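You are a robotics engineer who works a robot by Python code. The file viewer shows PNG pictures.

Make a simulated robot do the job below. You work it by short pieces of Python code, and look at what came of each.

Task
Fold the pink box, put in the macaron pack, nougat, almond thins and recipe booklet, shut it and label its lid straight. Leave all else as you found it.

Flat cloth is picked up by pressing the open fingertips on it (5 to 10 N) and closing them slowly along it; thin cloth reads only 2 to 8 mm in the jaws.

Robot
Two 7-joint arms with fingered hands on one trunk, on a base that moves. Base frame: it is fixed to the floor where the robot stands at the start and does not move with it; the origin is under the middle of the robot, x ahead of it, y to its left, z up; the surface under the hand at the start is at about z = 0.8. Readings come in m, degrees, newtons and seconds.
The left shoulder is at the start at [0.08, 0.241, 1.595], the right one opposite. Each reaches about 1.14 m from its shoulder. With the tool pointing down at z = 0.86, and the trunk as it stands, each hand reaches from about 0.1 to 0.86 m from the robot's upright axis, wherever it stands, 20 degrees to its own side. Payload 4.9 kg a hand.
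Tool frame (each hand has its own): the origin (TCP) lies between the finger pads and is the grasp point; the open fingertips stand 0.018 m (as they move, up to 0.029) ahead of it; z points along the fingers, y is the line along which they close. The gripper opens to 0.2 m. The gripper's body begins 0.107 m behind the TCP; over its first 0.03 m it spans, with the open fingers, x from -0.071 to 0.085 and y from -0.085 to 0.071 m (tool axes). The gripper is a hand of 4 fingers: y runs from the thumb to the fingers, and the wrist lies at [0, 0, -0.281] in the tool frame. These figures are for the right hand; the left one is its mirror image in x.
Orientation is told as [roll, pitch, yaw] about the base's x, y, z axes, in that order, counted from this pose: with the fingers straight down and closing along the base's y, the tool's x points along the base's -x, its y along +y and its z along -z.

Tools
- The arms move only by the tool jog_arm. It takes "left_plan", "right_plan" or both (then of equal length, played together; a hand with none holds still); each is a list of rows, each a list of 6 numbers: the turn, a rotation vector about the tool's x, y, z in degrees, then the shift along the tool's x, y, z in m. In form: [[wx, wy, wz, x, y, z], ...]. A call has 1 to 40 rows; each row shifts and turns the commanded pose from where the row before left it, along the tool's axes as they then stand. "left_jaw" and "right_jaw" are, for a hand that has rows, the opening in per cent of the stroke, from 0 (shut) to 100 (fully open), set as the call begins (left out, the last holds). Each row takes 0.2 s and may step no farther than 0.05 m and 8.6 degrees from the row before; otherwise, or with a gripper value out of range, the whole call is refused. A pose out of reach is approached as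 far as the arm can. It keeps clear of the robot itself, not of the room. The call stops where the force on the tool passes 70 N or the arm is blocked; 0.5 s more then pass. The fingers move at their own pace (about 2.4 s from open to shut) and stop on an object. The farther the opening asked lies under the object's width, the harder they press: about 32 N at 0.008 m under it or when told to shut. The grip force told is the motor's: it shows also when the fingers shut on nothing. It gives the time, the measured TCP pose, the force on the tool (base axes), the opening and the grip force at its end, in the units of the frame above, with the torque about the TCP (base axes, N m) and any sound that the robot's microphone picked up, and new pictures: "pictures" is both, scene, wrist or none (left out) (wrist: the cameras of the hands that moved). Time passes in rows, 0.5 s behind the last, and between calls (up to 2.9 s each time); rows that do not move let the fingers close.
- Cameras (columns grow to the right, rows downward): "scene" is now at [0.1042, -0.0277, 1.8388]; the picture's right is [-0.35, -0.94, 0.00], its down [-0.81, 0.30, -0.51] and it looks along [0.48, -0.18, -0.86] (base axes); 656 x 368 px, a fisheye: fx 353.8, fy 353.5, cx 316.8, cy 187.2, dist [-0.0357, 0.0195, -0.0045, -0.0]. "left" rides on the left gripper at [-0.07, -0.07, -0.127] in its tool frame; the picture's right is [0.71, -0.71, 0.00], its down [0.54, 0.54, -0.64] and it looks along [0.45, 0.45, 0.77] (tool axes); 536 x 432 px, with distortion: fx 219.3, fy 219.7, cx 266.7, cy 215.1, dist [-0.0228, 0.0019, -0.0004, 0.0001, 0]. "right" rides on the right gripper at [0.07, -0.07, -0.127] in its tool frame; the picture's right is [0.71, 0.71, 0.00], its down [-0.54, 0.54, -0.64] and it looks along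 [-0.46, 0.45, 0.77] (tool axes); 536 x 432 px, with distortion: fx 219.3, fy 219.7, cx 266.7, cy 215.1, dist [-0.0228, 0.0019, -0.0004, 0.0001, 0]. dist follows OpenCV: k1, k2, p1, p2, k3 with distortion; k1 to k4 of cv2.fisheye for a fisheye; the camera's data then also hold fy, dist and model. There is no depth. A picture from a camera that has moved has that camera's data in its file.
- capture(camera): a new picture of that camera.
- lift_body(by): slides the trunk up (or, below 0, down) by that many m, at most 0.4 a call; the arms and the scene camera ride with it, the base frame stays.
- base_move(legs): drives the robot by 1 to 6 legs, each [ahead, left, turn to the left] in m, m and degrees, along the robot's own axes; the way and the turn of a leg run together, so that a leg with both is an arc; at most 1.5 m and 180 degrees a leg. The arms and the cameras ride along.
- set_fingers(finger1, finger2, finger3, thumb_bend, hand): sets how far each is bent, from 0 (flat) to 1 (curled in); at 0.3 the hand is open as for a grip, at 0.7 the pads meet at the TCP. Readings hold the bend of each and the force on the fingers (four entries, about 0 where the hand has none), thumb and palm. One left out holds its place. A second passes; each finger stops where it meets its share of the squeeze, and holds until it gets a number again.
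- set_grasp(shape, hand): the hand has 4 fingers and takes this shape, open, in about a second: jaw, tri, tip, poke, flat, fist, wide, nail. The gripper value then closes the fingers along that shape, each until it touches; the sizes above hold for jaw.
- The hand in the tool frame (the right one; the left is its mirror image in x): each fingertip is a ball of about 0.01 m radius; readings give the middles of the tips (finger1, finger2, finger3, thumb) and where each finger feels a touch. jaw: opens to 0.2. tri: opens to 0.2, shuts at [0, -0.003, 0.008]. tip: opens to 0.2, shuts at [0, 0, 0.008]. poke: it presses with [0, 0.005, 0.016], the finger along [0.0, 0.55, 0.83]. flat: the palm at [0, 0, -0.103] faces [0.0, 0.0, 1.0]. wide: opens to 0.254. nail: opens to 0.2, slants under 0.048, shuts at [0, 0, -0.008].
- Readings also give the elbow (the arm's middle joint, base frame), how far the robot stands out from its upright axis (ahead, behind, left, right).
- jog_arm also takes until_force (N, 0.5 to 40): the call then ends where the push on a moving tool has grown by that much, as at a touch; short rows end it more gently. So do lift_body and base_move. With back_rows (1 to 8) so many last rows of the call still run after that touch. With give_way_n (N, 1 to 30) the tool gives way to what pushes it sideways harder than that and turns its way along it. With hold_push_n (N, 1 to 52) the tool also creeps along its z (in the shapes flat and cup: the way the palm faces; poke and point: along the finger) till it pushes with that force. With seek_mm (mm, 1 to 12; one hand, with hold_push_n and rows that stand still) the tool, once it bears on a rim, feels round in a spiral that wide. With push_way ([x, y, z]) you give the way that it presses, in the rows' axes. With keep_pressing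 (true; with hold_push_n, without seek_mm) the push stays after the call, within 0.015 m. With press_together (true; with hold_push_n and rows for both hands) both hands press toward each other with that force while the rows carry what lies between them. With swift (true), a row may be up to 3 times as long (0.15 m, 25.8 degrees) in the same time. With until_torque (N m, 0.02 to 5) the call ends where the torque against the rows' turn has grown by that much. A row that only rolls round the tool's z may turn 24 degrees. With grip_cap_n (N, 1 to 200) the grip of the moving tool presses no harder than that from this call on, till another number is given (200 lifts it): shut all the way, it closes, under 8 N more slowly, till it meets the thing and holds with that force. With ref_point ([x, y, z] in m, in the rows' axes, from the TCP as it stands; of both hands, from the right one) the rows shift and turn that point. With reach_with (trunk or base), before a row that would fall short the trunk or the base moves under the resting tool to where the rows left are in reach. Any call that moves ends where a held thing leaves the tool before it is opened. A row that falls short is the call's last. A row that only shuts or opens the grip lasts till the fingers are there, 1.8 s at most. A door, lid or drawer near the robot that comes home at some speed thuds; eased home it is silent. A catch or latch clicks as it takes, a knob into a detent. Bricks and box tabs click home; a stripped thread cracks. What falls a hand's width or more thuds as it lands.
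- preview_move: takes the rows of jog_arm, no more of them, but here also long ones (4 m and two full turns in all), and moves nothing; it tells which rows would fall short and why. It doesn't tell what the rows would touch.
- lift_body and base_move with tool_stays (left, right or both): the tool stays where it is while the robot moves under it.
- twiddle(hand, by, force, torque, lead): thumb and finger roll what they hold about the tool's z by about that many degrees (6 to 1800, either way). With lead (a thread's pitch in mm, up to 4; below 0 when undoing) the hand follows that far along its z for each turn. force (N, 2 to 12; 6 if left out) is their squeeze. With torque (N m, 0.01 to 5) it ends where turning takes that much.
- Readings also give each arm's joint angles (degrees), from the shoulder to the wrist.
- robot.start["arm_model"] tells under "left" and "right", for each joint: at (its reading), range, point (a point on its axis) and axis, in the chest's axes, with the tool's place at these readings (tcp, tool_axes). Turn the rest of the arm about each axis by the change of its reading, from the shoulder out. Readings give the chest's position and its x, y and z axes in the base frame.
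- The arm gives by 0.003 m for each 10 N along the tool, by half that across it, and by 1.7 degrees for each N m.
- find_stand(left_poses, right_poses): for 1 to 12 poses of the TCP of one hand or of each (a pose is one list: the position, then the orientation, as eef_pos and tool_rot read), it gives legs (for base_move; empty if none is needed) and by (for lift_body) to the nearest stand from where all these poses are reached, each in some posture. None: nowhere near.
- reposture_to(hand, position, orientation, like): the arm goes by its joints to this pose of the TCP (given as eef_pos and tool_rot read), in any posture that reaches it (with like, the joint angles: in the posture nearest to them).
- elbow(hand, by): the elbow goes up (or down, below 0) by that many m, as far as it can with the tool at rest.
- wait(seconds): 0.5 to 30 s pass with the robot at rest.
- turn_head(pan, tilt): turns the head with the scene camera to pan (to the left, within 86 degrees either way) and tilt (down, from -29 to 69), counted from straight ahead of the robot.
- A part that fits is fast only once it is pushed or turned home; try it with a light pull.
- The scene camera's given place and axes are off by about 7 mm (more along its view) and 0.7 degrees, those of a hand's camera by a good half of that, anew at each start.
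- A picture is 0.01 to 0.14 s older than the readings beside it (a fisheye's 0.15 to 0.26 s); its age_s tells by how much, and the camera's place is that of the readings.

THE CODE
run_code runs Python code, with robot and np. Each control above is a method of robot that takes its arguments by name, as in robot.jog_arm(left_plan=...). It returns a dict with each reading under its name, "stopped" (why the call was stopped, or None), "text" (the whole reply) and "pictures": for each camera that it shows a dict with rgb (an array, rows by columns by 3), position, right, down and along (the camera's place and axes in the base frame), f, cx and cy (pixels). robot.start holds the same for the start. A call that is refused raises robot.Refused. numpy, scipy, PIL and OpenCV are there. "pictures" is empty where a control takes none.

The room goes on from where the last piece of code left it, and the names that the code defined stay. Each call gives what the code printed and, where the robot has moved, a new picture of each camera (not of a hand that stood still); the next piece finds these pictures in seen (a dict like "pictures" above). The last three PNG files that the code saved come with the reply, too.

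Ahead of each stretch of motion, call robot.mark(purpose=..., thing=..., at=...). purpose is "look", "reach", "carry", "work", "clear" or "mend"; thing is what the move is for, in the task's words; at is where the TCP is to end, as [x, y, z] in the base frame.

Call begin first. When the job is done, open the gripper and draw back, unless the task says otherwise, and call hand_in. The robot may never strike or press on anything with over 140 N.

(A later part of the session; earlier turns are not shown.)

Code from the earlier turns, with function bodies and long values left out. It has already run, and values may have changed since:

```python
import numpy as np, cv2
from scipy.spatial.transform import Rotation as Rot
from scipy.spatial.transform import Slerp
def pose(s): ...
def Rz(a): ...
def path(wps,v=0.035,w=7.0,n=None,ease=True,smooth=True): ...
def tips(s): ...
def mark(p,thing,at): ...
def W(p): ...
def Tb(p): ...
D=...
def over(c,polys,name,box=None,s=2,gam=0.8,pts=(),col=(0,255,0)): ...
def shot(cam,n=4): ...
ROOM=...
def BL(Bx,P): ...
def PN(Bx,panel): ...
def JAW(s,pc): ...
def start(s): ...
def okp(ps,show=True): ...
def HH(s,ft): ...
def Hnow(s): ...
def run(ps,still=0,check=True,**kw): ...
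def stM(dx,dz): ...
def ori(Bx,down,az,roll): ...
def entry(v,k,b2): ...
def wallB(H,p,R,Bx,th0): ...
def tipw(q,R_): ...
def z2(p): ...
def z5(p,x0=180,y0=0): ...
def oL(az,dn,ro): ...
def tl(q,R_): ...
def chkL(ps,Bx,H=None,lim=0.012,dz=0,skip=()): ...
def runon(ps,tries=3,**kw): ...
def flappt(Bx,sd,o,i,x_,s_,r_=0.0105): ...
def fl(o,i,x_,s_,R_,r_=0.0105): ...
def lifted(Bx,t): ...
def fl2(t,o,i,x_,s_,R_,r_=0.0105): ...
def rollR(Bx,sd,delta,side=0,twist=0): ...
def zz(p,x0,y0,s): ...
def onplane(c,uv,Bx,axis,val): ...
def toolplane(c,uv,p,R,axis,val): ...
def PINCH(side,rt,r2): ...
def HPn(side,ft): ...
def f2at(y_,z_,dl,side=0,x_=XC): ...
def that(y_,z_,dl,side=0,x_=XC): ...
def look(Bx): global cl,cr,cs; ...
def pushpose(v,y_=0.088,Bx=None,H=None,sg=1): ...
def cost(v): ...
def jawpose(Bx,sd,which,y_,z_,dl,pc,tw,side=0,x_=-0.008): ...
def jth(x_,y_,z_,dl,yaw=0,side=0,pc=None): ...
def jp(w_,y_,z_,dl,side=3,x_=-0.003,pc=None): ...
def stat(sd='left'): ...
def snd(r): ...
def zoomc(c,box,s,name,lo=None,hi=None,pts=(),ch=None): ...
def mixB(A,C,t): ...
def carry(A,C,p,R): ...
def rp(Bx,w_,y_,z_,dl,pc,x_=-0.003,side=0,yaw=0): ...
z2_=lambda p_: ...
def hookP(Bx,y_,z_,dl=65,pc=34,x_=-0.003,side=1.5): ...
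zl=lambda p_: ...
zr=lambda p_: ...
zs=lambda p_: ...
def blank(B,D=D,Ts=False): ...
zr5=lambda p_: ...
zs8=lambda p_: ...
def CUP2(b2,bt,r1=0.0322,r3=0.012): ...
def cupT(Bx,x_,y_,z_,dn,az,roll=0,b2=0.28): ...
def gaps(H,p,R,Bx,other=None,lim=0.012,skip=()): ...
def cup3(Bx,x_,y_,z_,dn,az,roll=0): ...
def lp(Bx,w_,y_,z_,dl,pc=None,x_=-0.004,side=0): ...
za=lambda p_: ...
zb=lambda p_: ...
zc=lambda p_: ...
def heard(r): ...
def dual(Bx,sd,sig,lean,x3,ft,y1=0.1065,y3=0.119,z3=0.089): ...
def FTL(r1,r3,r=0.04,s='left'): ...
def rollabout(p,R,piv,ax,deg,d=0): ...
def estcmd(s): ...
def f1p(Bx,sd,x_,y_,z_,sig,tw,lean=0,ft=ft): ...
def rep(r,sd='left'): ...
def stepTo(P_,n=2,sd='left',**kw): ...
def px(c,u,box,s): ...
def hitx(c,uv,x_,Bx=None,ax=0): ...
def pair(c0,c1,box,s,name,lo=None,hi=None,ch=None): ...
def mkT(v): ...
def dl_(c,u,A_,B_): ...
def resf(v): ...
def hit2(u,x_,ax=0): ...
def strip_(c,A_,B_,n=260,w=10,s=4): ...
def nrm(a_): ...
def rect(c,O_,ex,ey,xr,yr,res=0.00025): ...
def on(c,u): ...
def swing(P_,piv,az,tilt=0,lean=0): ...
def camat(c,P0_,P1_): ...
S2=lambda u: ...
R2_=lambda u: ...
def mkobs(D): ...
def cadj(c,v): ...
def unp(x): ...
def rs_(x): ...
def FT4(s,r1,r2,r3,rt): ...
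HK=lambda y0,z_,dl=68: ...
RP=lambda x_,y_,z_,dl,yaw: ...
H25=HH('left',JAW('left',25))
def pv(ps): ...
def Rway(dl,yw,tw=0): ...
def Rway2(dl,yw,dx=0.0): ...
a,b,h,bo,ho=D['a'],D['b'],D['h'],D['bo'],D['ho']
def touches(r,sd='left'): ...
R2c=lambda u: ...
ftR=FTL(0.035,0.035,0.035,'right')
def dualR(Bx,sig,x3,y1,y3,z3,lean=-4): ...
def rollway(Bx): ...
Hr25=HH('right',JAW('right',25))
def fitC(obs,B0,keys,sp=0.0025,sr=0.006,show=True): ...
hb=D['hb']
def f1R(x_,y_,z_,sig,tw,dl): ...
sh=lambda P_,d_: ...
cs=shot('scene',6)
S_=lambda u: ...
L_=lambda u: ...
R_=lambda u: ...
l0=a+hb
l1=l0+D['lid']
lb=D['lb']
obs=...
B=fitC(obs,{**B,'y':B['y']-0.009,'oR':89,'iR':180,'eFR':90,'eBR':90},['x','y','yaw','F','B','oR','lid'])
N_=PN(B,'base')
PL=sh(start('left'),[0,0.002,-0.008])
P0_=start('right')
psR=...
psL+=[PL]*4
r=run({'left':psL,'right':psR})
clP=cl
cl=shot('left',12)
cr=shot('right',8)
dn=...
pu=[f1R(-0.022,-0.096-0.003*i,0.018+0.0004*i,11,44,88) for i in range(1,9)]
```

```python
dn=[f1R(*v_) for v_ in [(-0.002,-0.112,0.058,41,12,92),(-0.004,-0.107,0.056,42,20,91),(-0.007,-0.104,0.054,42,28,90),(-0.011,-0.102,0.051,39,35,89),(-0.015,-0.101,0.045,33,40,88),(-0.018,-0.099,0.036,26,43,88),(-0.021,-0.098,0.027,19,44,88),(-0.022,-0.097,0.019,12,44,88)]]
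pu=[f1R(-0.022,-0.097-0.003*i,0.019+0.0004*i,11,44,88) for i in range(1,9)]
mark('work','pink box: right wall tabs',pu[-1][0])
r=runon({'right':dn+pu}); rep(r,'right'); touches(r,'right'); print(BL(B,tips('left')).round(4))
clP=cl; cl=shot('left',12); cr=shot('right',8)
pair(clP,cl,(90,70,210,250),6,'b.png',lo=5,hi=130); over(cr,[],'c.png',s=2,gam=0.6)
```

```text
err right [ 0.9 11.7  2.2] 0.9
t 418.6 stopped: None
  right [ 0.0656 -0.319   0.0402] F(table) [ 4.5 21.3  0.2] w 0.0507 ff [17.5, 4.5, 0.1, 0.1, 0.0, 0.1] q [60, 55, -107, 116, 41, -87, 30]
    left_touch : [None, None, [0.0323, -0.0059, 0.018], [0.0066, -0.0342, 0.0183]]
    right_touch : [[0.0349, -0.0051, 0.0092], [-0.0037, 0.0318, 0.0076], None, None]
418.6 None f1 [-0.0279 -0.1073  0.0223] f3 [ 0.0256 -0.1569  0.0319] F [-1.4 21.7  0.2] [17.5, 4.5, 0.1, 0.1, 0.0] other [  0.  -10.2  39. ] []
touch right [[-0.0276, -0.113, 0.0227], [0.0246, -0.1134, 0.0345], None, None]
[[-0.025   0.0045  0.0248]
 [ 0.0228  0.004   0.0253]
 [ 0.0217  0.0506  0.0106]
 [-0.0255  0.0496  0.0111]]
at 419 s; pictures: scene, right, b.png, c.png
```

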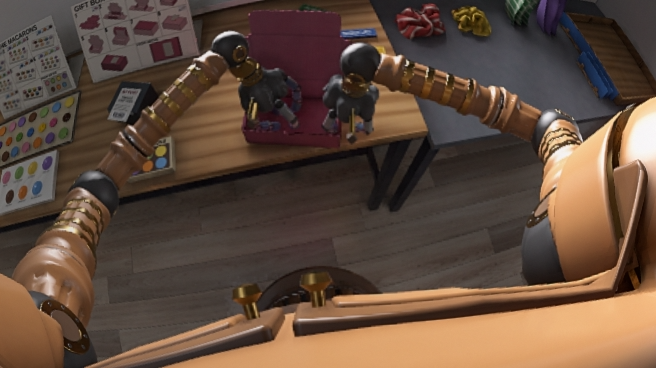

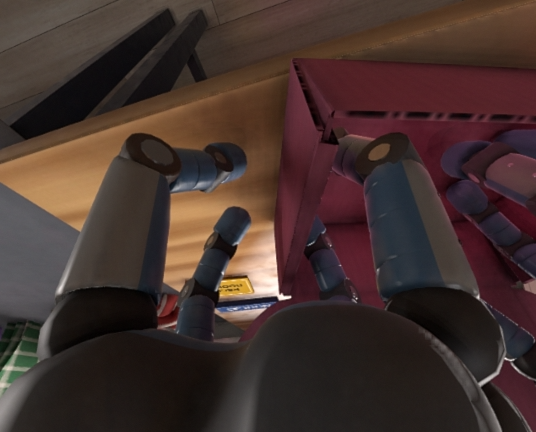

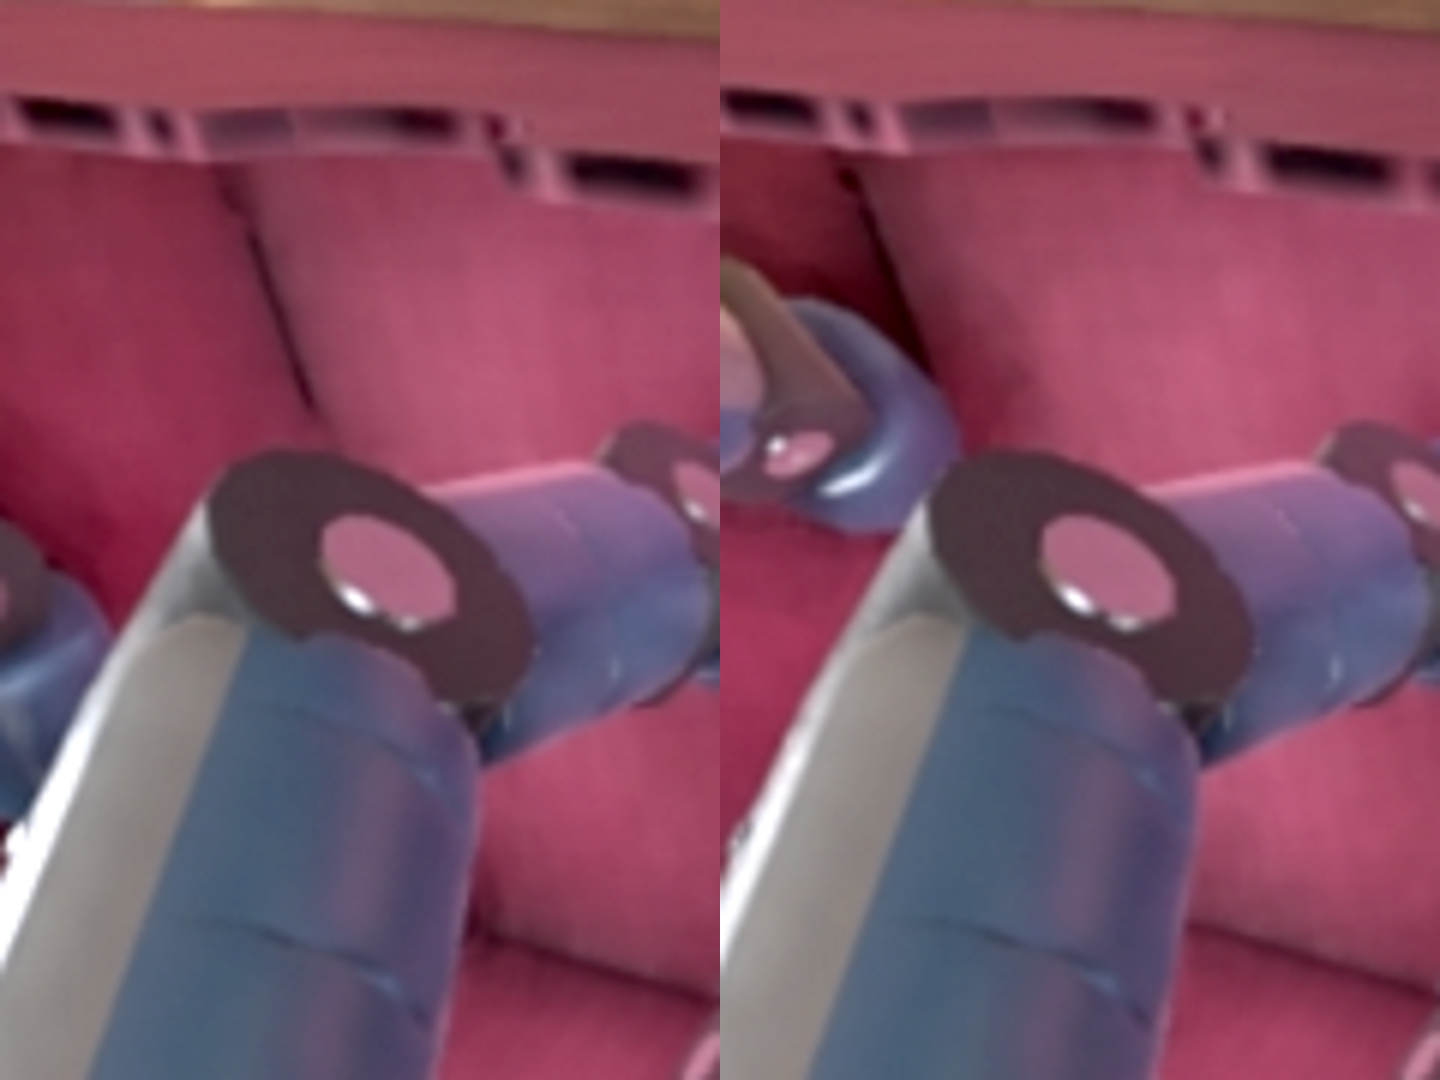

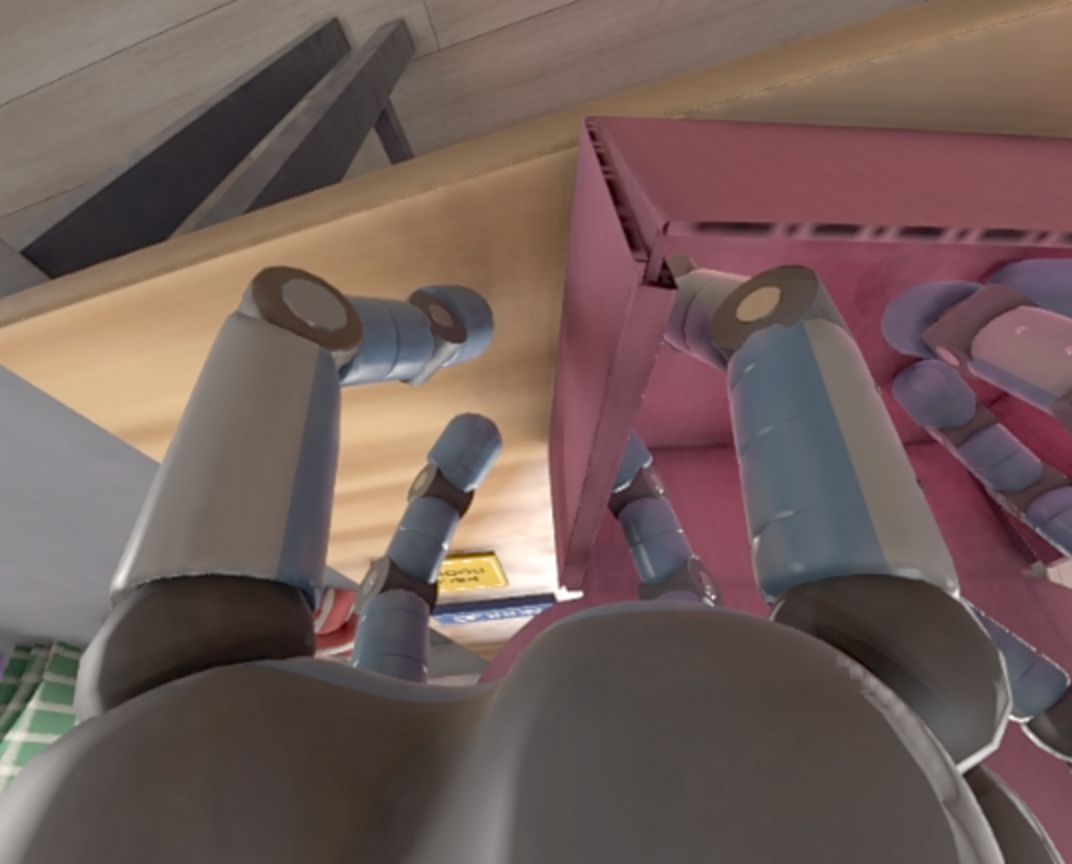

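```python
up_=[f1R(*v_) for v_ in [(-0.022,-0.114,0.024,13,44,88),(-0.020,-0.111,0.030,19,44,88),(-0.017,-0.110,0.038,26,43,88),(-0.013,-0.110,0.045,33,40,88),(-0.009,-0.110,0.051,39,35,89),(-0.005,-0.110,0.054,42,28,90),(-0.002,-0.1105,0.054,43,20,91),(0,-0.1105,0.052,42,12,92)]]
Pc=dualR(B,40,0.054,0.1105,0.117,0.0955); up_.append(Pc)
PL=sh(start('left'),[0,-0.001,0.007]); psL=path([start('left'),PL],n=len(up_),ease=False)
r=runon({'right':up_,'left':psL}); rep(r,'right'); touches(r,'right')
clP=cl; cl=shot('left',12); cr=shot('right',8)
pair(clP,cl,(90,70,210,250),6,'b.png',lo=5,hi=130); over(cr,[],'c.png',box=(200,0,536,300),s=3.5,gam=0.6)
```

```text
err right [-0.8  3.7  2.4] 0.7
  err left [ 2.5 -1.7 11.5] 0.8
t 420.9 stopped: None
  right [ 0.0929 -0.3016  0.0854] F(table) [-0.5  6.3  1.3] w 0.049 ff [5.4, 0.1, 0.1, 0.0, 0.0, 0.0] q [46, 66, -121, 123, 15, -94, 22]
  left [ 0.1101 -0.1606  0.0324] F(table) [-2.1 -4.5 23.2] w 0.0514 ff [0.0, 0.0, 14.7, 0.0, 8.6, 0.0] q [32, 45, -83, 91, 60, -84, -7]
    left_touch : [None, None, [0.0359, -0.0049, 0.0208], [0.0057, -0.0382, 0.0189]]
    right_touch : [[0.0249, -0.0083, 0.0049], None, None, None]
420.9 None f1 [ 0.0045 -0.1088  0.0621] f3 [ 0.052  -0.1125  0.0974] F [-2.2  6.   1.3] [5.4, 0.1, 0.1, 0.0, 0.0] other [-0.8 -4.9 23.2] []
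touch right [[0.0039, -0.1162, 0.0615], None, None, None]
at 421 s; pictures: scene, right, b.png, c.png
```

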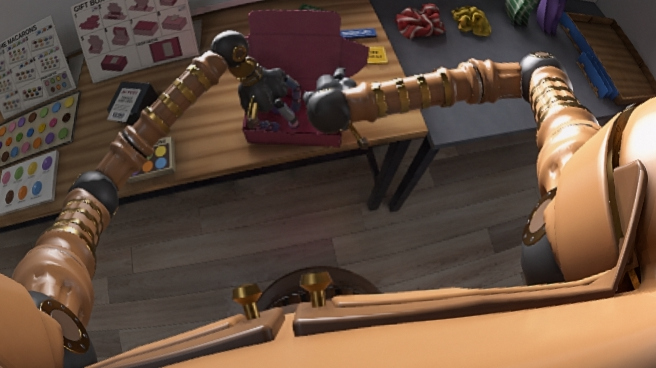

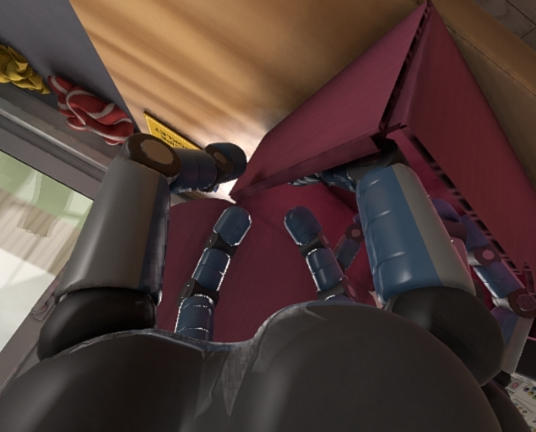

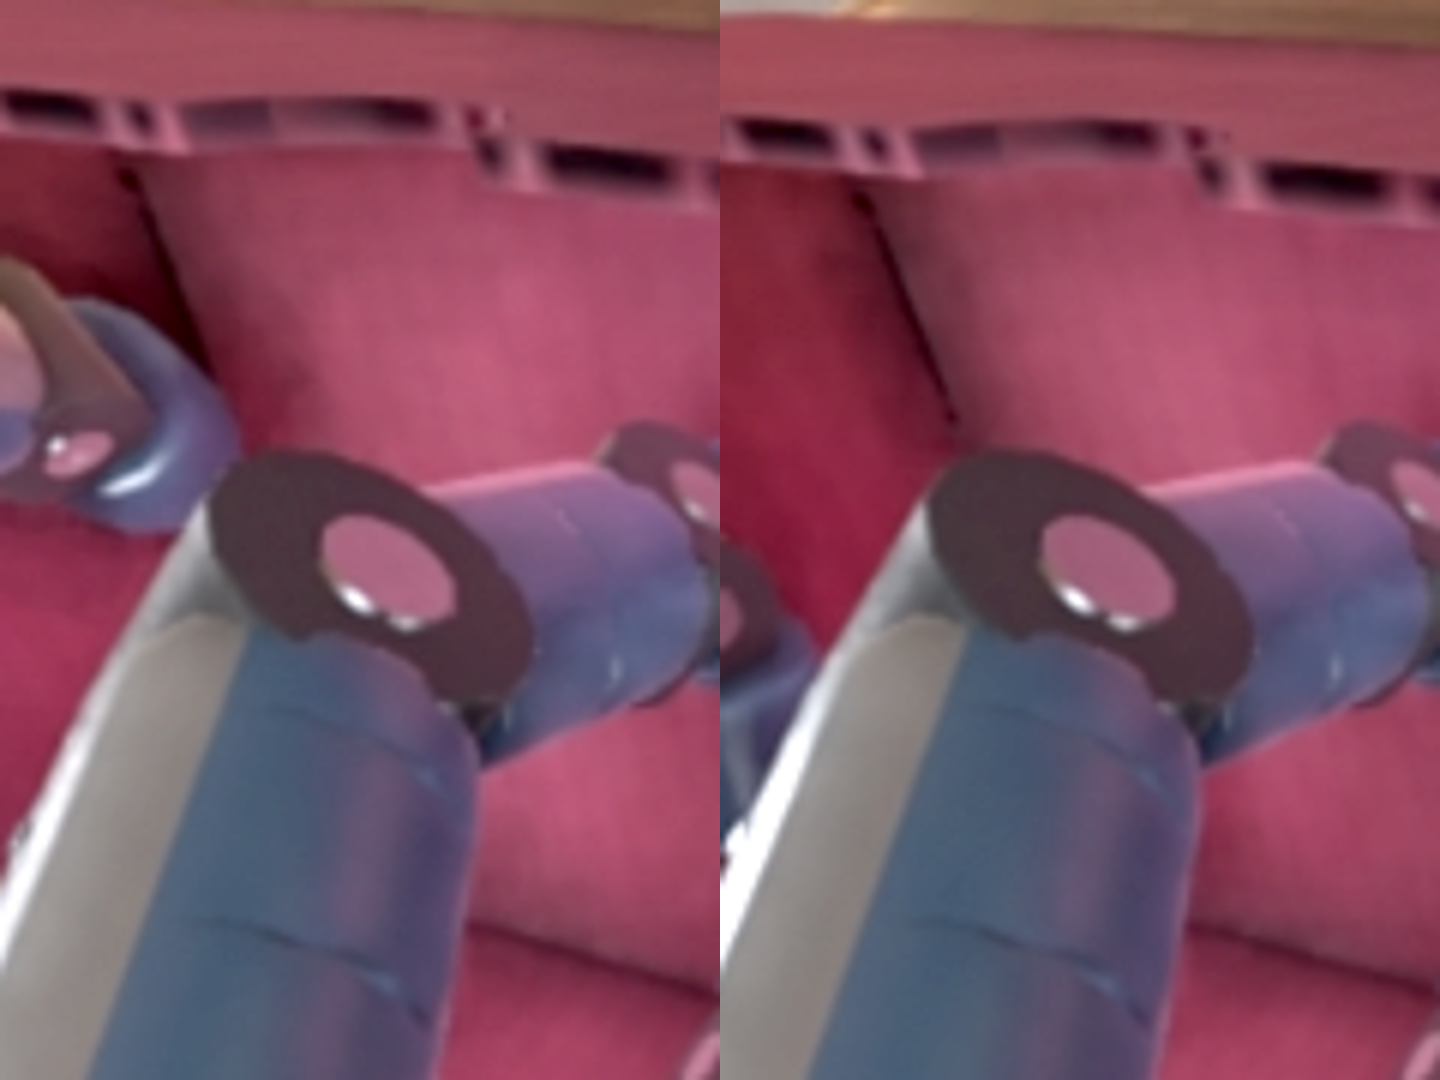

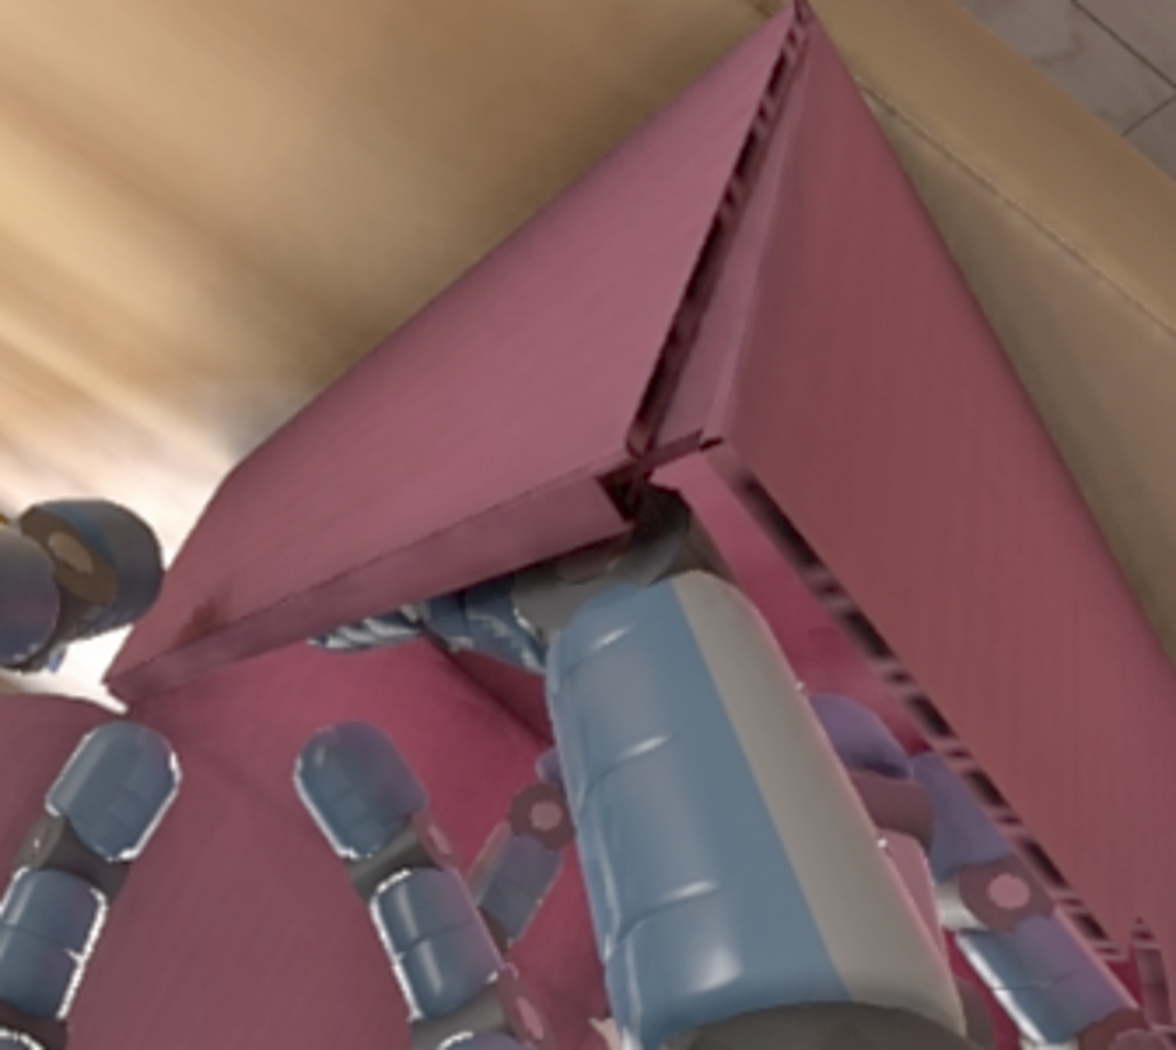

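```python
Pd=dualR(B,39,0.054,0.1115,0.1205,0.075)
r=stepTo(Pd,7,'right'); touches(r,'right')
clP=cl; cl=shot('left',12); cr=shot('right',8)
pair(clP,cl,(90,70,210,250),6,'b.png',lo=5,hi=130); over(cr,[],'c.png',box=(200,0,536,300),s=3.5,gam=0.6)
```

```text
423.4 None f1 [ 0.0006 -0.1088  0.0424] f3 [ 0.0549 -0.1177  0.0876] F [ 4.4  6.5 30. ] [16.7, 0.1, 16.7, 0.0, 0.1] other [-0.4 -2.5 24.3] ['heard: click, click']
touch right [[-0.0806, -0.0998, 0.0751], None, [0.0608, -0.1177, 0.077], None]
at 423 s; pictures: scene, right, b.png, c.png
```

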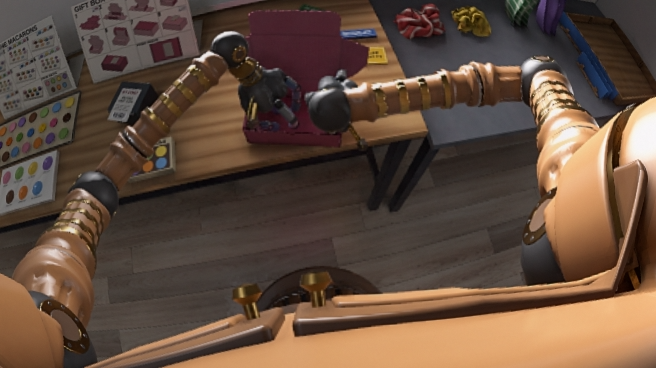

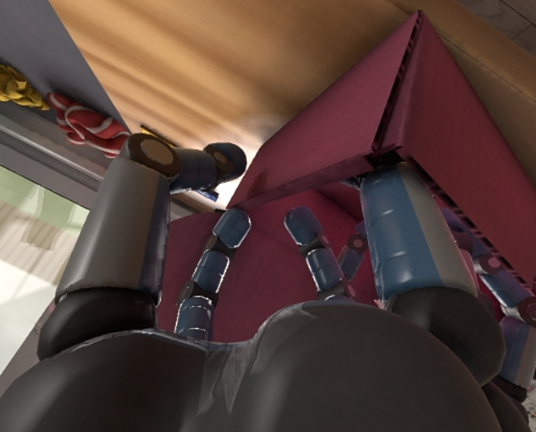

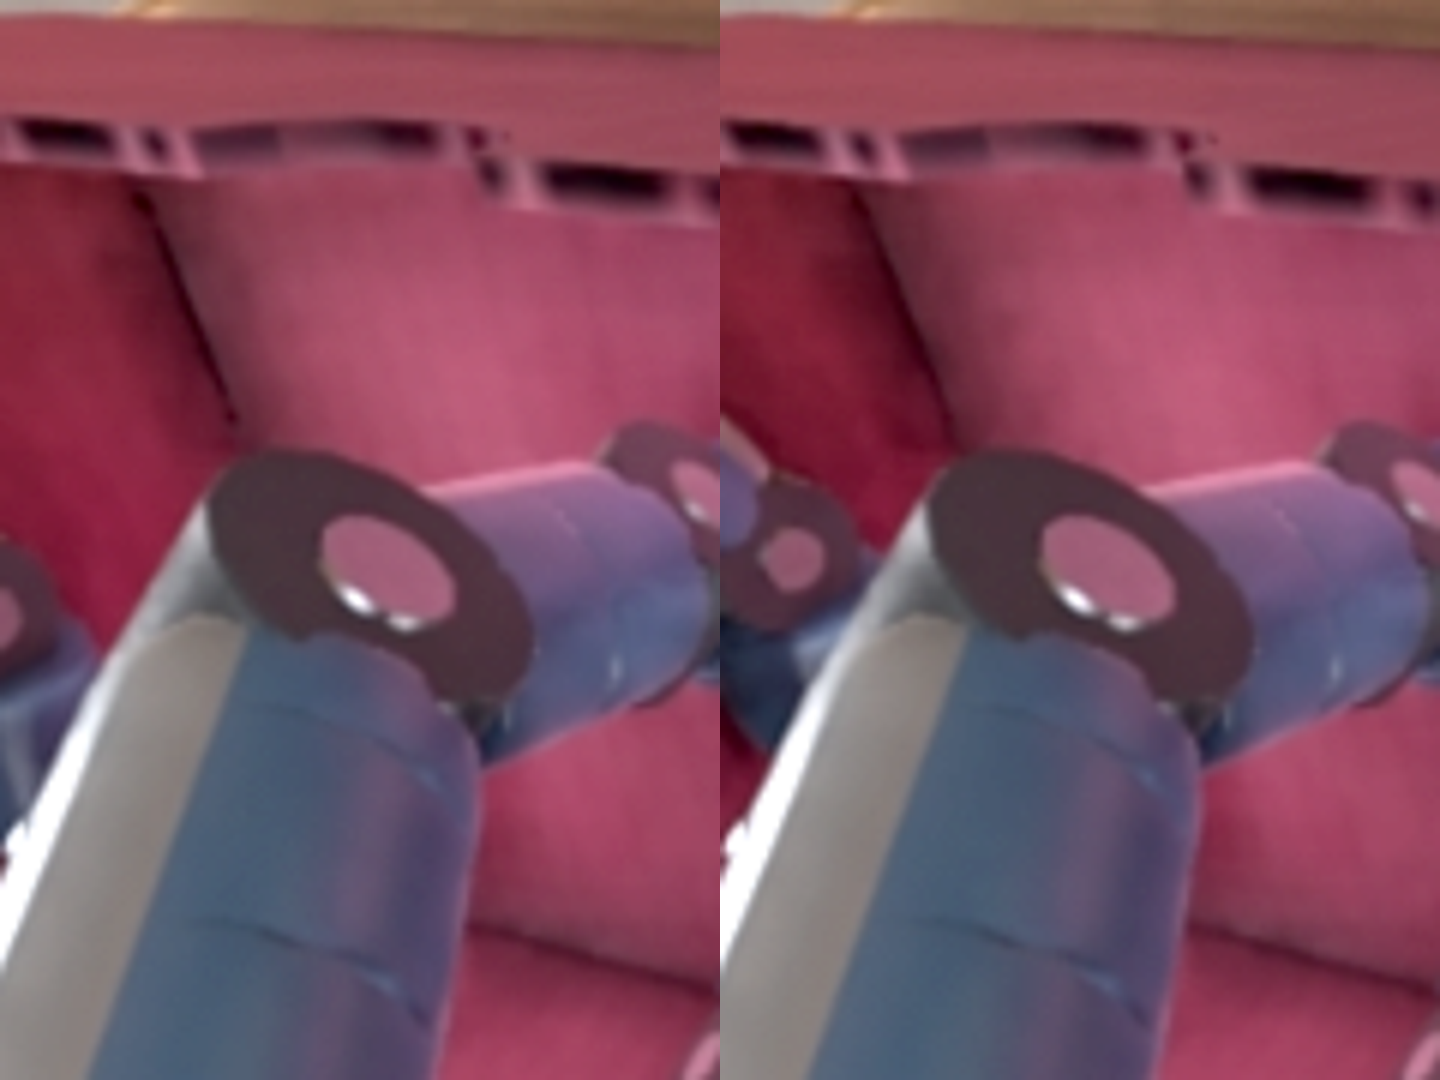

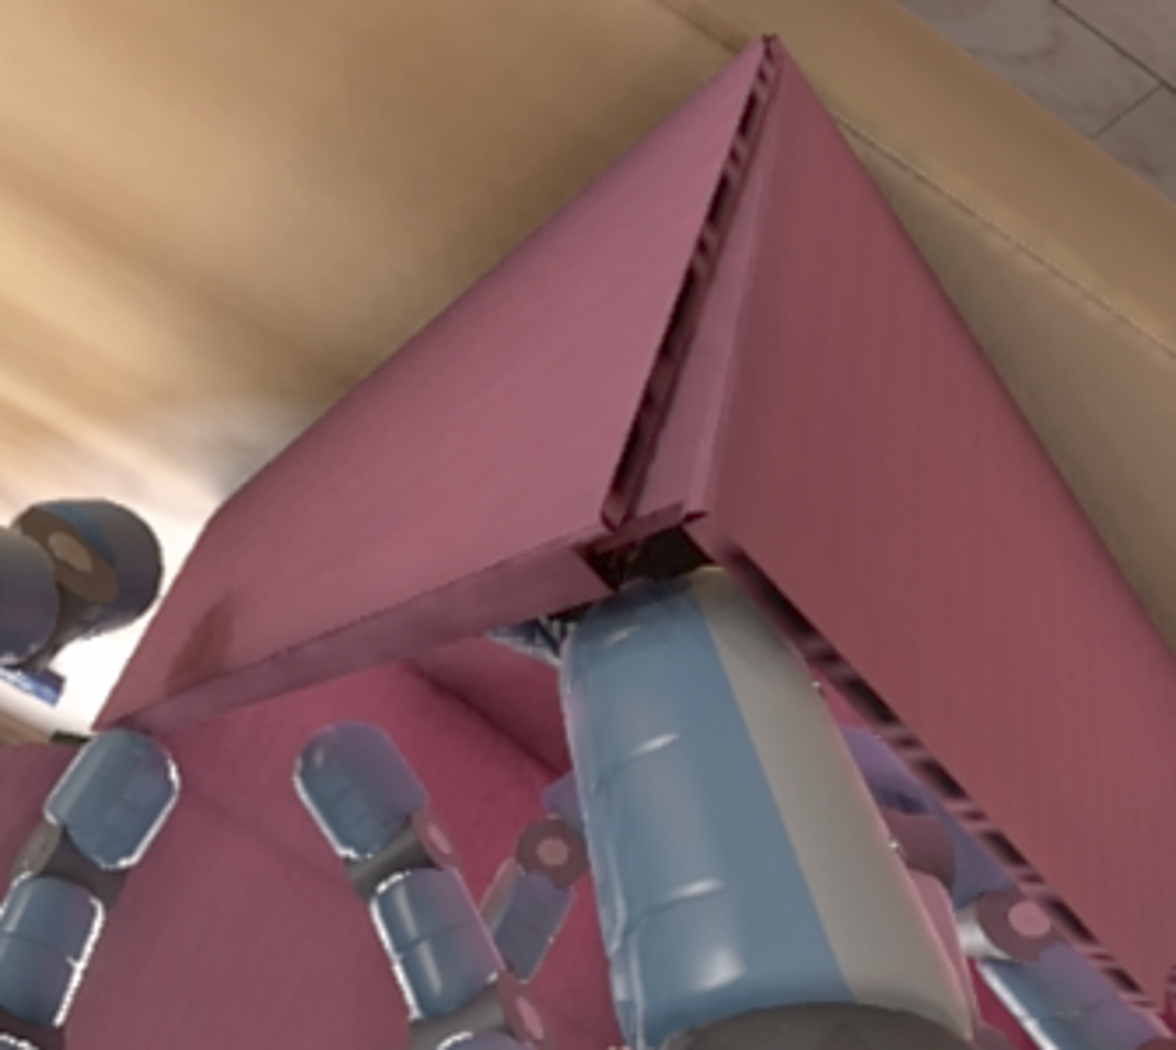

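```python
B.update(oR=90,iR=180,oL=90,iL=180,eFR=90,eBR=90)
estcmd('left'); estcmd('right')
dn=[f1R(*v_) for v_ in [(0.001,-0.109,0.046,40,5,94),(0,-0.107,0.053,41,12,92),(-0.003,-0.106,0.056,42,20,91),(-0.007,-0.105,0.056,42,28,90),(-0.011,-0.103,0.054,39,35,90),(-0.015,-0.100,0.051,33,41,90),(-0.019,-0.098,0.048,26,44,90),(-0.022,-0.0965,0.046,18,45,90),(-0.024,-0.096,0.045,11,45,90),(-0.0245,-0.096,0.045,6,45,90)]]
def down(x_,y_,z_,yaw,sd,tw=45,lean=0,leanaz=0):
    "tool straight down at table (x_,y_,z_); camera toward the robot at yaw 0 and tw 45; lean tilts the wrist toward the robot"
    Bz={'yaw':yaw}; R_=rollR(Bz,'L' if sd=='left' else 'R',90,lean)@Rz(-tw if sd=='left' else tw); return (W([x_,y_,z_]),R_)
p,R=pose('left'); PM=down(0.07,0.236,0.17,0,'left')
wl=[start('left'),(p+N_@[0,-0.004,0.012],R),(p+N_@[-0.004,-0.008,0.075],R),(W([0.07,-0.04,0.18]),Slerp([0,1],Rot.from_matrix([R,PM[1]]))(0.5).as_matrix()),PM]
psL=path(wl[:2],n=1,ease=False)+path(wl[1:],n=15); psR=dn+[dn[-1]]*6
for i in range(16): print(i,gaps(H25,*psL[i],B,(Hr25,*psR[i]),lim=0.006,skip=('table',)),gaps(Hr25,*psR[i],B,lim=0.004,skip=('table','eFR','eBR')))
print(okp({'left':psL,'right':psR},True))
```

```text
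0 {} {'F:f1': 2, 'oR:f1': 2, 'oR:f3': 3, 'tR:f1': 2, 'tR:f3': 1, 'iR:f1': -4, 'iR:f3': 1}
1 {} {'F:f1': 3, 'iR:f1': -2}
2 {} {'F:f1': 2, 'iR:f1': -1}
3 {} {'F:f1': 1, 'iR:f1': 0}
4 {} {'F:f1': 3, 'iR:f1': 2}
5 {} {}
6 {} {}
7 {} {}
8 {} {}
9 {} {}
10 {} {}
11 {} {}
12 {} {}
13 {} {}
14 {} {}
15 {} {}
{'left': 16, 'right': 16} ['every row is in reach']
True
at 423 s; pictures: scene
```

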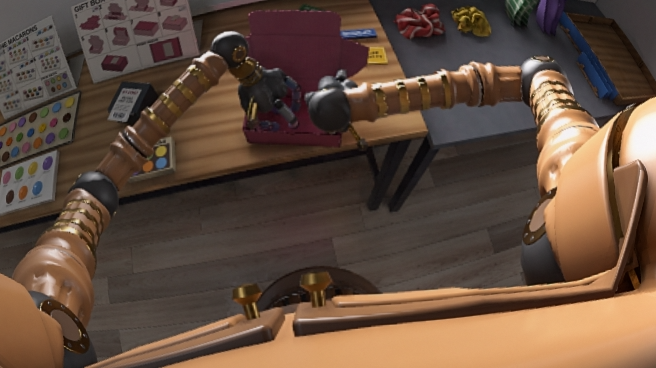

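```python
import inspect, time
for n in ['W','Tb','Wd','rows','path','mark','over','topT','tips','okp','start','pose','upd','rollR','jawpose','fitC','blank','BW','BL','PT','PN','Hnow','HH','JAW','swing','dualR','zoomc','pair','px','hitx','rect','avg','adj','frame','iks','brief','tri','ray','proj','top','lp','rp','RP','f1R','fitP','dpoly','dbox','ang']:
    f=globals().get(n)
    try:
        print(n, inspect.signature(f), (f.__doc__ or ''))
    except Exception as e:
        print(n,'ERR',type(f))
print(ROOM)
for s,ps in (('left',psL),('right',psR)):
    print(s, 'now', Tb(pose(s)[0]).round(4), BL(B,pose(s)[0]).round(4))
    for p,R in ps: print('  ',Tb(p).round(4),BL(B,p).round(4),(N_.T@R[:,2]).round(2),(N_.T@R[:,1]).round(2))
from PIL import Image
c=shot('scene'); print(c.keys())
Image.fromarray(c['rgb']).resize((1312,736),Image.LANCZOS).save('s.png')
```

```text
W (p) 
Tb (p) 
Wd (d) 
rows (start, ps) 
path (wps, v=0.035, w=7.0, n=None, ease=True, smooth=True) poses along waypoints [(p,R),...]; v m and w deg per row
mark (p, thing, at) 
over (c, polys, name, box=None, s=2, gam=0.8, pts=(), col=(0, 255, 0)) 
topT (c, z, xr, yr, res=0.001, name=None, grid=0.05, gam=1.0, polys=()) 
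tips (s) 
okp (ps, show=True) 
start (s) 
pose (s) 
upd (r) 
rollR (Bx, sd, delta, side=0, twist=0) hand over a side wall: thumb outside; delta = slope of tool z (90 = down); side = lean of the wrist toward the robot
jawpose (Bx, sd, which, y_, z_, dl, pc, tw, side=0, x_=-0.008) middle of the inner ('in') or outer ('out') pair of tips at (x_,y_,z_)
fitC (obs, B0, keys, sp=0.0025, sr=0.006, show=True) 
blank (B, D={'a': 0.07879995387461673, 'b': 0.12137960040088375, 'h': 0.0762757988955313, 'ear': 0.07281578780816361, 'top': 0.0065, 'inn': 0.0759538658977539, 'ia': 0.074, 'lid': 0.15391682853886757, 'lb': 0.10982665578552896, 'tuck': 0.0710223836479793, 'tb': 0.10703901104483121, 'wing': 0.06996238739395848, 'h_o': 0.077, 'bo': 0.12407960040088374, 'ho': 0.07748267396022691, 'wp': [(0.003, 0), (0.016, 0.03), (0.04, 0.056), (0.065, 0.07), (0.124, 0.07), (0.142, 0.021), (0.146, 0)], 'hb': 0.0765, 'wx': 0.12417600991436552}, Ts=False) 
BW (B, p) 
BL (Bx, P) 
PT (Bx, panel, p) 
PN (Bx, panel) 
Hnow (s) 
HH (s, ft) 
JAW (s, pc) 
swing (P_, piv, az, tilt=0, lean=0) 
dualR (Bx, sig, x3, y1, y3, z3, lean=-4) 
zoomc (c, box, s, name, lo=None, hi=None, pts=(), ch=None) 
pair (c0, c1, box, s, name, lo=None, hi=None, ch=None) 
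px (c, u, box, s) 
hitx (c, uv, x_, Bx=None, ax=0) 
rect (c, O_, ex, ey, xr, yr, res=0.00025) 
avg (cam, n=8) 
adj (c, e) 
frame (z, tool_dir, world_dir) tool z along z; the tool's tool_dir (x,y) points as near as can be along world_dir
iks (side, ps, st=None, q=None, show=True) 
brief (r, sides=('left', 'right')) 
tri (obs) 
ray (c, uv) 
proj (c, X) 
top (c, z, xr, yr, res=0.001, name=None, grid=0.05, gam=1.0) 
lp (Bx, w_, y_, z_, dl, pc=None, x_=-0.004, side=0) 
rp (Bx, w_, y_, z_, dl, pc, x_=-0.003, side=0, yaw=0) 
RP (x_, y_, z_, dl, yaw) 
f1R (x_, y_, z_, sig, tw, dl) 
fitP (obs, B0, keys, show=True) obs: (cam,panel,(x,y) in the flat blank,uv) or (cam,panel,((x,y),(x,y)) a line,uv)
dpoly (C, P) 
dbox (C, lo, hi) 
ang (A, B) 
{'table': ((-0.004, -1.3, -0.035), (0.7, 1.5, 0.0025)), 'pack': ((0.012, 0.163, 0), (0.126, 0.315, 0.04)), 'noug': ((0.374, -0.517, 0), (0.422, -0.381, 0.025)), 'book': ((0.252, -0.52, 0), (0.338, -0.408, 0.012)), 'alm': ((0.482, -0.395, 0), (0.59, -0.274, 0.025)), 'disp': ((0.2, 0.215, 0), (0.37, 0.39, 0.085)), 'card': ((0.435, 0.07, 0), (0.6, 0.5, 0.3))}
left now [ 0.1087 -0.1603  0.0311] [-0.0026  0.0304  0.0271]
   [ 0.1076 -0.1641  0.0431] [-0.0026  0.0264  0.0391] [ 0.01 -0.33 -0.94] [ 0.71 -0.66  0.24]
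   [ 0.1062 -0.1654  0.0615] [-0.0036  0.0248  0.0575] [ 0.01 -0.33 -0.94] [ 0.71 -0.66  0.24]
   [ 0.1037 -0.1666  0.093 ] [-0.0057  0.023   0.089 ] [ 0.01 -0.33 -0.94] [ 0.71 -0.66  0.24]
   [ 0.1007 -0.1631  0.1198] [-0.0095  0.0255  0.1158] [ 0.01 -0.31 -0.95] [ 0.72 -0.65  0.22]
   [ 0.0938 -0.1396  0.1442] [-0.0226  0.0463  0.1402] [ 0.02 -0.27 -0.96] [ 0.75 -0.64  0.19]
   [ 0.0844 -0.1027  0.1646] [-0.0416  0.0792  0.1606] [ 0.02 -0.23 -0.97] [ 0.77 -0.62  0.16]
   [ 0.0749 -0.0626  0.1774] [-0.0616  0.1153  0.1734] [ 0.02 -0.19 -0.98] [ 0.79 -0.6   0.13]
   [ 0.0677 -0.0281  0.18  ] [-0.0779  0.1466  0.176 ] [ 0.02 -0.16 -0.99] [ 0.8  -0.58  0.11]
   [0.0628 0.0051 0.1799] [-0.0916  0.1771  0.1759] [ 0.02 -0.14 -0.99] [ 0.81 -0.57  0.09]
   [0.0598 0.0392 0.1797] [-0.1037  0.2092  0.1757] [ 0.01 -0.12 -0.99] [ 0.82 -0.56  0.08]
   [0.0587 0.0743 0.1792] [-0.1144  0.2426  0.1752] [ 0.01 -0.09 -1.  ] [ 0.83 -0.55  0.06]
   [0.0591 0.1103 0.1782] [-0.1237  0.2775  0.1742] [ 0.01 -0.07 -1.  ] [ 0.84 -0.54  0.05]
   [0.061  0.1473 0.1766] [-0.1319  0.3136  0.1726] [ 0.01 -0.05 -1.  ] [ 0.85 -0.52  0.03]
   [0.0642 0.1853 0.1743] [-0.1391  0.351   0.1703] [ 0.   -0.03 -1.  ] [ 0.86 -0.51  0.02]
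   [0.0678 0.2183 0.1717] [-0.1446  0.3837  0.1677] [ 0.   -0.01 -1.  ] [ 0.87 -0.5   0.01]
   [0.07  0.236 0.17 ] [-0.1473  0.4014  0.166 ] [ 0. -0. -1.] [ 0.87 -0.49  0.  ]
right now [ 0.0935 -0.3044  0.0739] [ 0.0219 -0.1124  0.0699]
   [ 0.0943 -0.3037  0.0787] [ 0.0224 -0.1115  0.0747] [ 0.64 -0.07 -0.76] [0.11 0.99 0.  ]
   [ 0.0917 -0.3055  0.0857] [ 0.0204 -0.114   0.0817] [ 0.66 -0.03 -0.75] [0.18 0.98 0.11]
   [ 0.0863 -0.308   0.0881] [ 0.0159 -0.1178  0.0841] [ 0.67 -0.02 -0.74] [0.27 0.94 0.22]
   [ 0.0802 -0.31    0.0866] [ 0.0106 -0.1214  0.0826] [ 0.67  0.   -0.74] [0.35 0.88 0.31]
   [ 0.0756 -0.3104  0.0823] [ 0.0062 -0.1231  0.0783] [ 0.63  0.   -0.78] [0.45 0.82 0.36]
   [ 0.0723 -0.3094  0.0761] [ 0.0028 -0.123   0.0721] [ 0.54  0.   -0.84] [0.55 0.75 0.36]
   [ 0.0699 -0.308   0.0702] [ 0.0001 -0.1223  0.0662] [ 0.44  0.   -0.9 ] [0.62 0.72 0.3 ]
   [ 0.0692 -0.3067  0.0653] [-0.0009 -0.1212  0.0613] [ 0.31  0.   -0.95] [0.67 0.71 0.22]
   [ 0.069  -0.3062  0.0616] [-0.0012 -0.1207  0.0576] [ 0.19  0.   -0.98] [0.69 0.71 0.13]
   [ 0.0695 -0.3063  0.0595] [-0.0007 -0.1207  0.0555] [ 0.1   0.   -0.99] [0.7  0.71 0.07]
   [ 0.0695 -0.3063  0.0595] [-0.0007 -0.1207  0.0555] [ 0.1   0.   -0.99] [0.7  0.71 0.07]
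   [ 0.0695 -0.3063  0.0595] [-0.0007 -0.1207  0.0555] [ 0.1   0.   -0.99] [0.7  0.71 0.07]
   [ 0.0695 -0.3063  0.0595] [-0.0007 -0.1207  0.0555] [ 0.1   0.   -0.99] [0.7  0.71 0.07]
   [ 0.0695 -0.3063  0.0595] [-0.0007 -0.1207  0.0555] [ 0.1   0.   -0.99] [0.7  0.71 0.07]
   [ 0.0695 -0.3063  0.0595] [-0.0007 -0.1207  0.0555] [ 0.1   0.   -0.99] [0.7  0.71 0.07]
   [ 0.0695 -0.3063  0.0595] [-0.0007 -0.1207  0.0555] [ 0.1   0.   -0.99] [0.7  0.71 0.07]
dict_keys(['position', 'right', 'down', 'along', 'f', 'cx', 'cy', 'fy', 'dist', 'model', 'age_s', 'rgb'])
at 423 s; pictures: s.png
```

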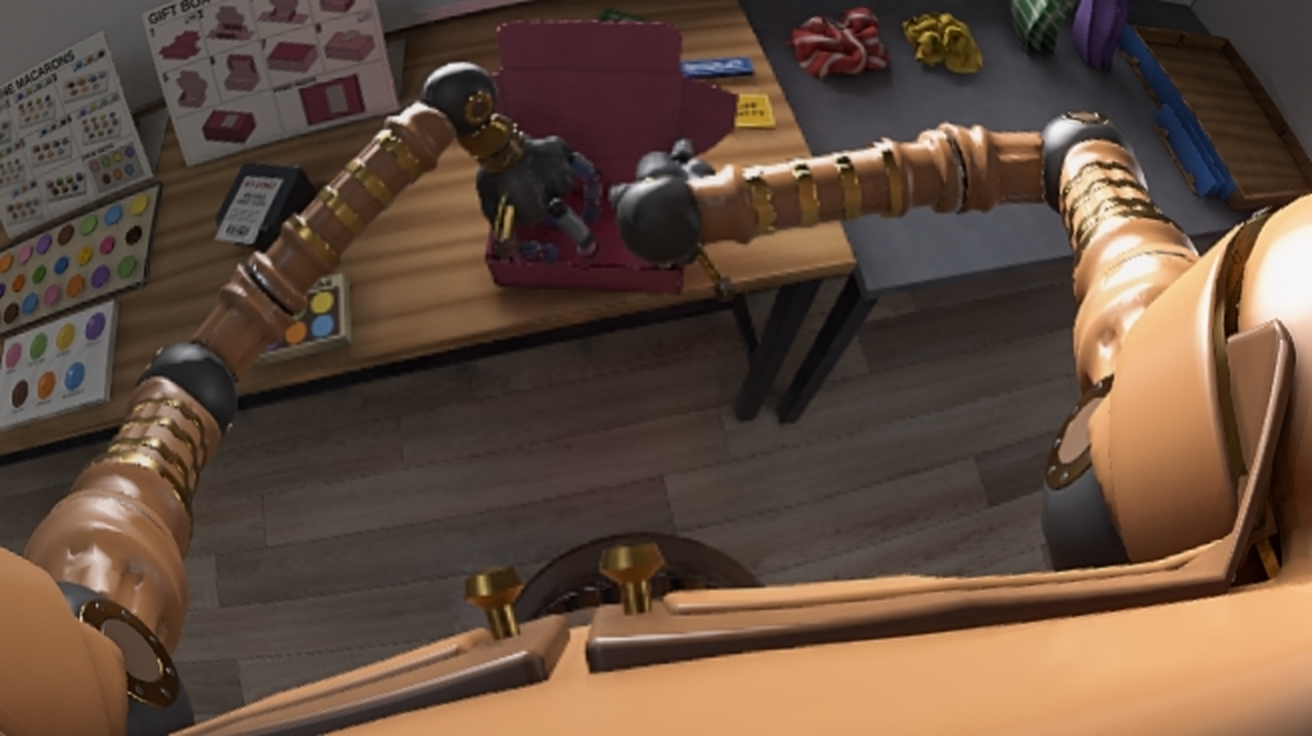

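```python
for i in range(16):
    t=(i+1)*0.2+0.25
    pc=min(85,25+t/2.4*100)
    Hl=HH('left',JAW('left',pc)); Hr=HH('right',JAW('right',25))
    print(i,round(pc),gaps(Hl,*psL[i],B,(Hr,*psR[i]),lim=0.012), '|', gaps(Hr,*psR[i],B,None,lim=0.004))
```

```text
0 44 {'base:f3': 6, 'base:th': 6, 'F:th': 9, 'eFL:th': 8, 'eBL:f3': 7, 'oL:f3': 9, 'oL:th': 11, 'tL:f3': 3, 'tL:th': 4, 'iL:f3': 3, 'iL:th': 4, 'table:f3': 9, 'table:th': 8} | {'F:f1': 2, 'eFR:f1': 1, 'eBR:f1': 2, 'eBR:f3': 2, 'oR:f1': 2, 'oR:f3': 3, 'tR:f1': 2, 'tR:f3': 1, 'iR:f1': -4, 'iR:f3': 1}
1 52 {'F:th': 10, 'eFL:th': 11, 'eBL:f3': 10, 'tL:f3': 7, 'tL:th': 7, 'iL:f3': 7, 'iL:th': 7} | {'F:f1': 3, 'eFR:f1': 3, 'iR:f1': -2}
2 60 {'hand:f1': 10} | {'F:f1': 2, 'eFR:f1': 4, 'iR:f1': -1}
3 69 {'F:th': 11, 'hand:f1': 10} | {'F:f1': 1, 'eFR:f1': 4, 'iR:f1': 0}
4 77 {} | {'F:f1': 3, 'iR:f1': 2}
5 85 {} | {}
6 85 {} | {}
7 85 {} | {}
8 85 {} | {}
9 85 {} | {}
10 85 {} | {}
11 85 {} | {}
12 85 {} | {}
13 85 {} | {}
14 85 {} | {}
15 85 {} | {}
at 423 s; pictures: none, as the robot has not moved
```

```python
mark('reach','macaron pack (left hand); right wall of the pink box (right hand)',psL[-1][0])
r=runon({'left':psL,'right':psR})
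print(heard(r))
cs=shot('scene'); cl=shot('left'); cr=shot('right')
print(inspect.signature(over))
polys=list(blank(B).values())
over(cs,polys,'s.png',s=2); over(cl,[],'l.png',s=2); over(cr,polys,'r.png',s=2)
```

```text
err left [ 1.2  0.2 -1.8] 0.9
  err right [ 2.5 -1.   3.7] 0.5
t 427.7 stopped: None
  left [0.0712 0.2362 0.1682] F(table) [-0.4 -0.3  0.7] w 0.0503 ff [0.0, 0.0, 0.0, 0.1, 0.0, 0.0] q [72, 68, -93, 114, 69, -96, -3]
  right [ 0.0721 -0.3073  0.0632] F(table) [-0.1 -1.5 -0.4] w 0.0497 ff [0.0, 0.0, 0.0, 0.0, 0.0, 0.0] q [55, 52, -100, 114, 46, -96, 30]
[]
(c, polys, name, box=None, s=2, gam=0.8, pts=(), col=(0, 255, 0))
at 428 s; pictures: scene, right, left, s.png, l.png, r.png
```

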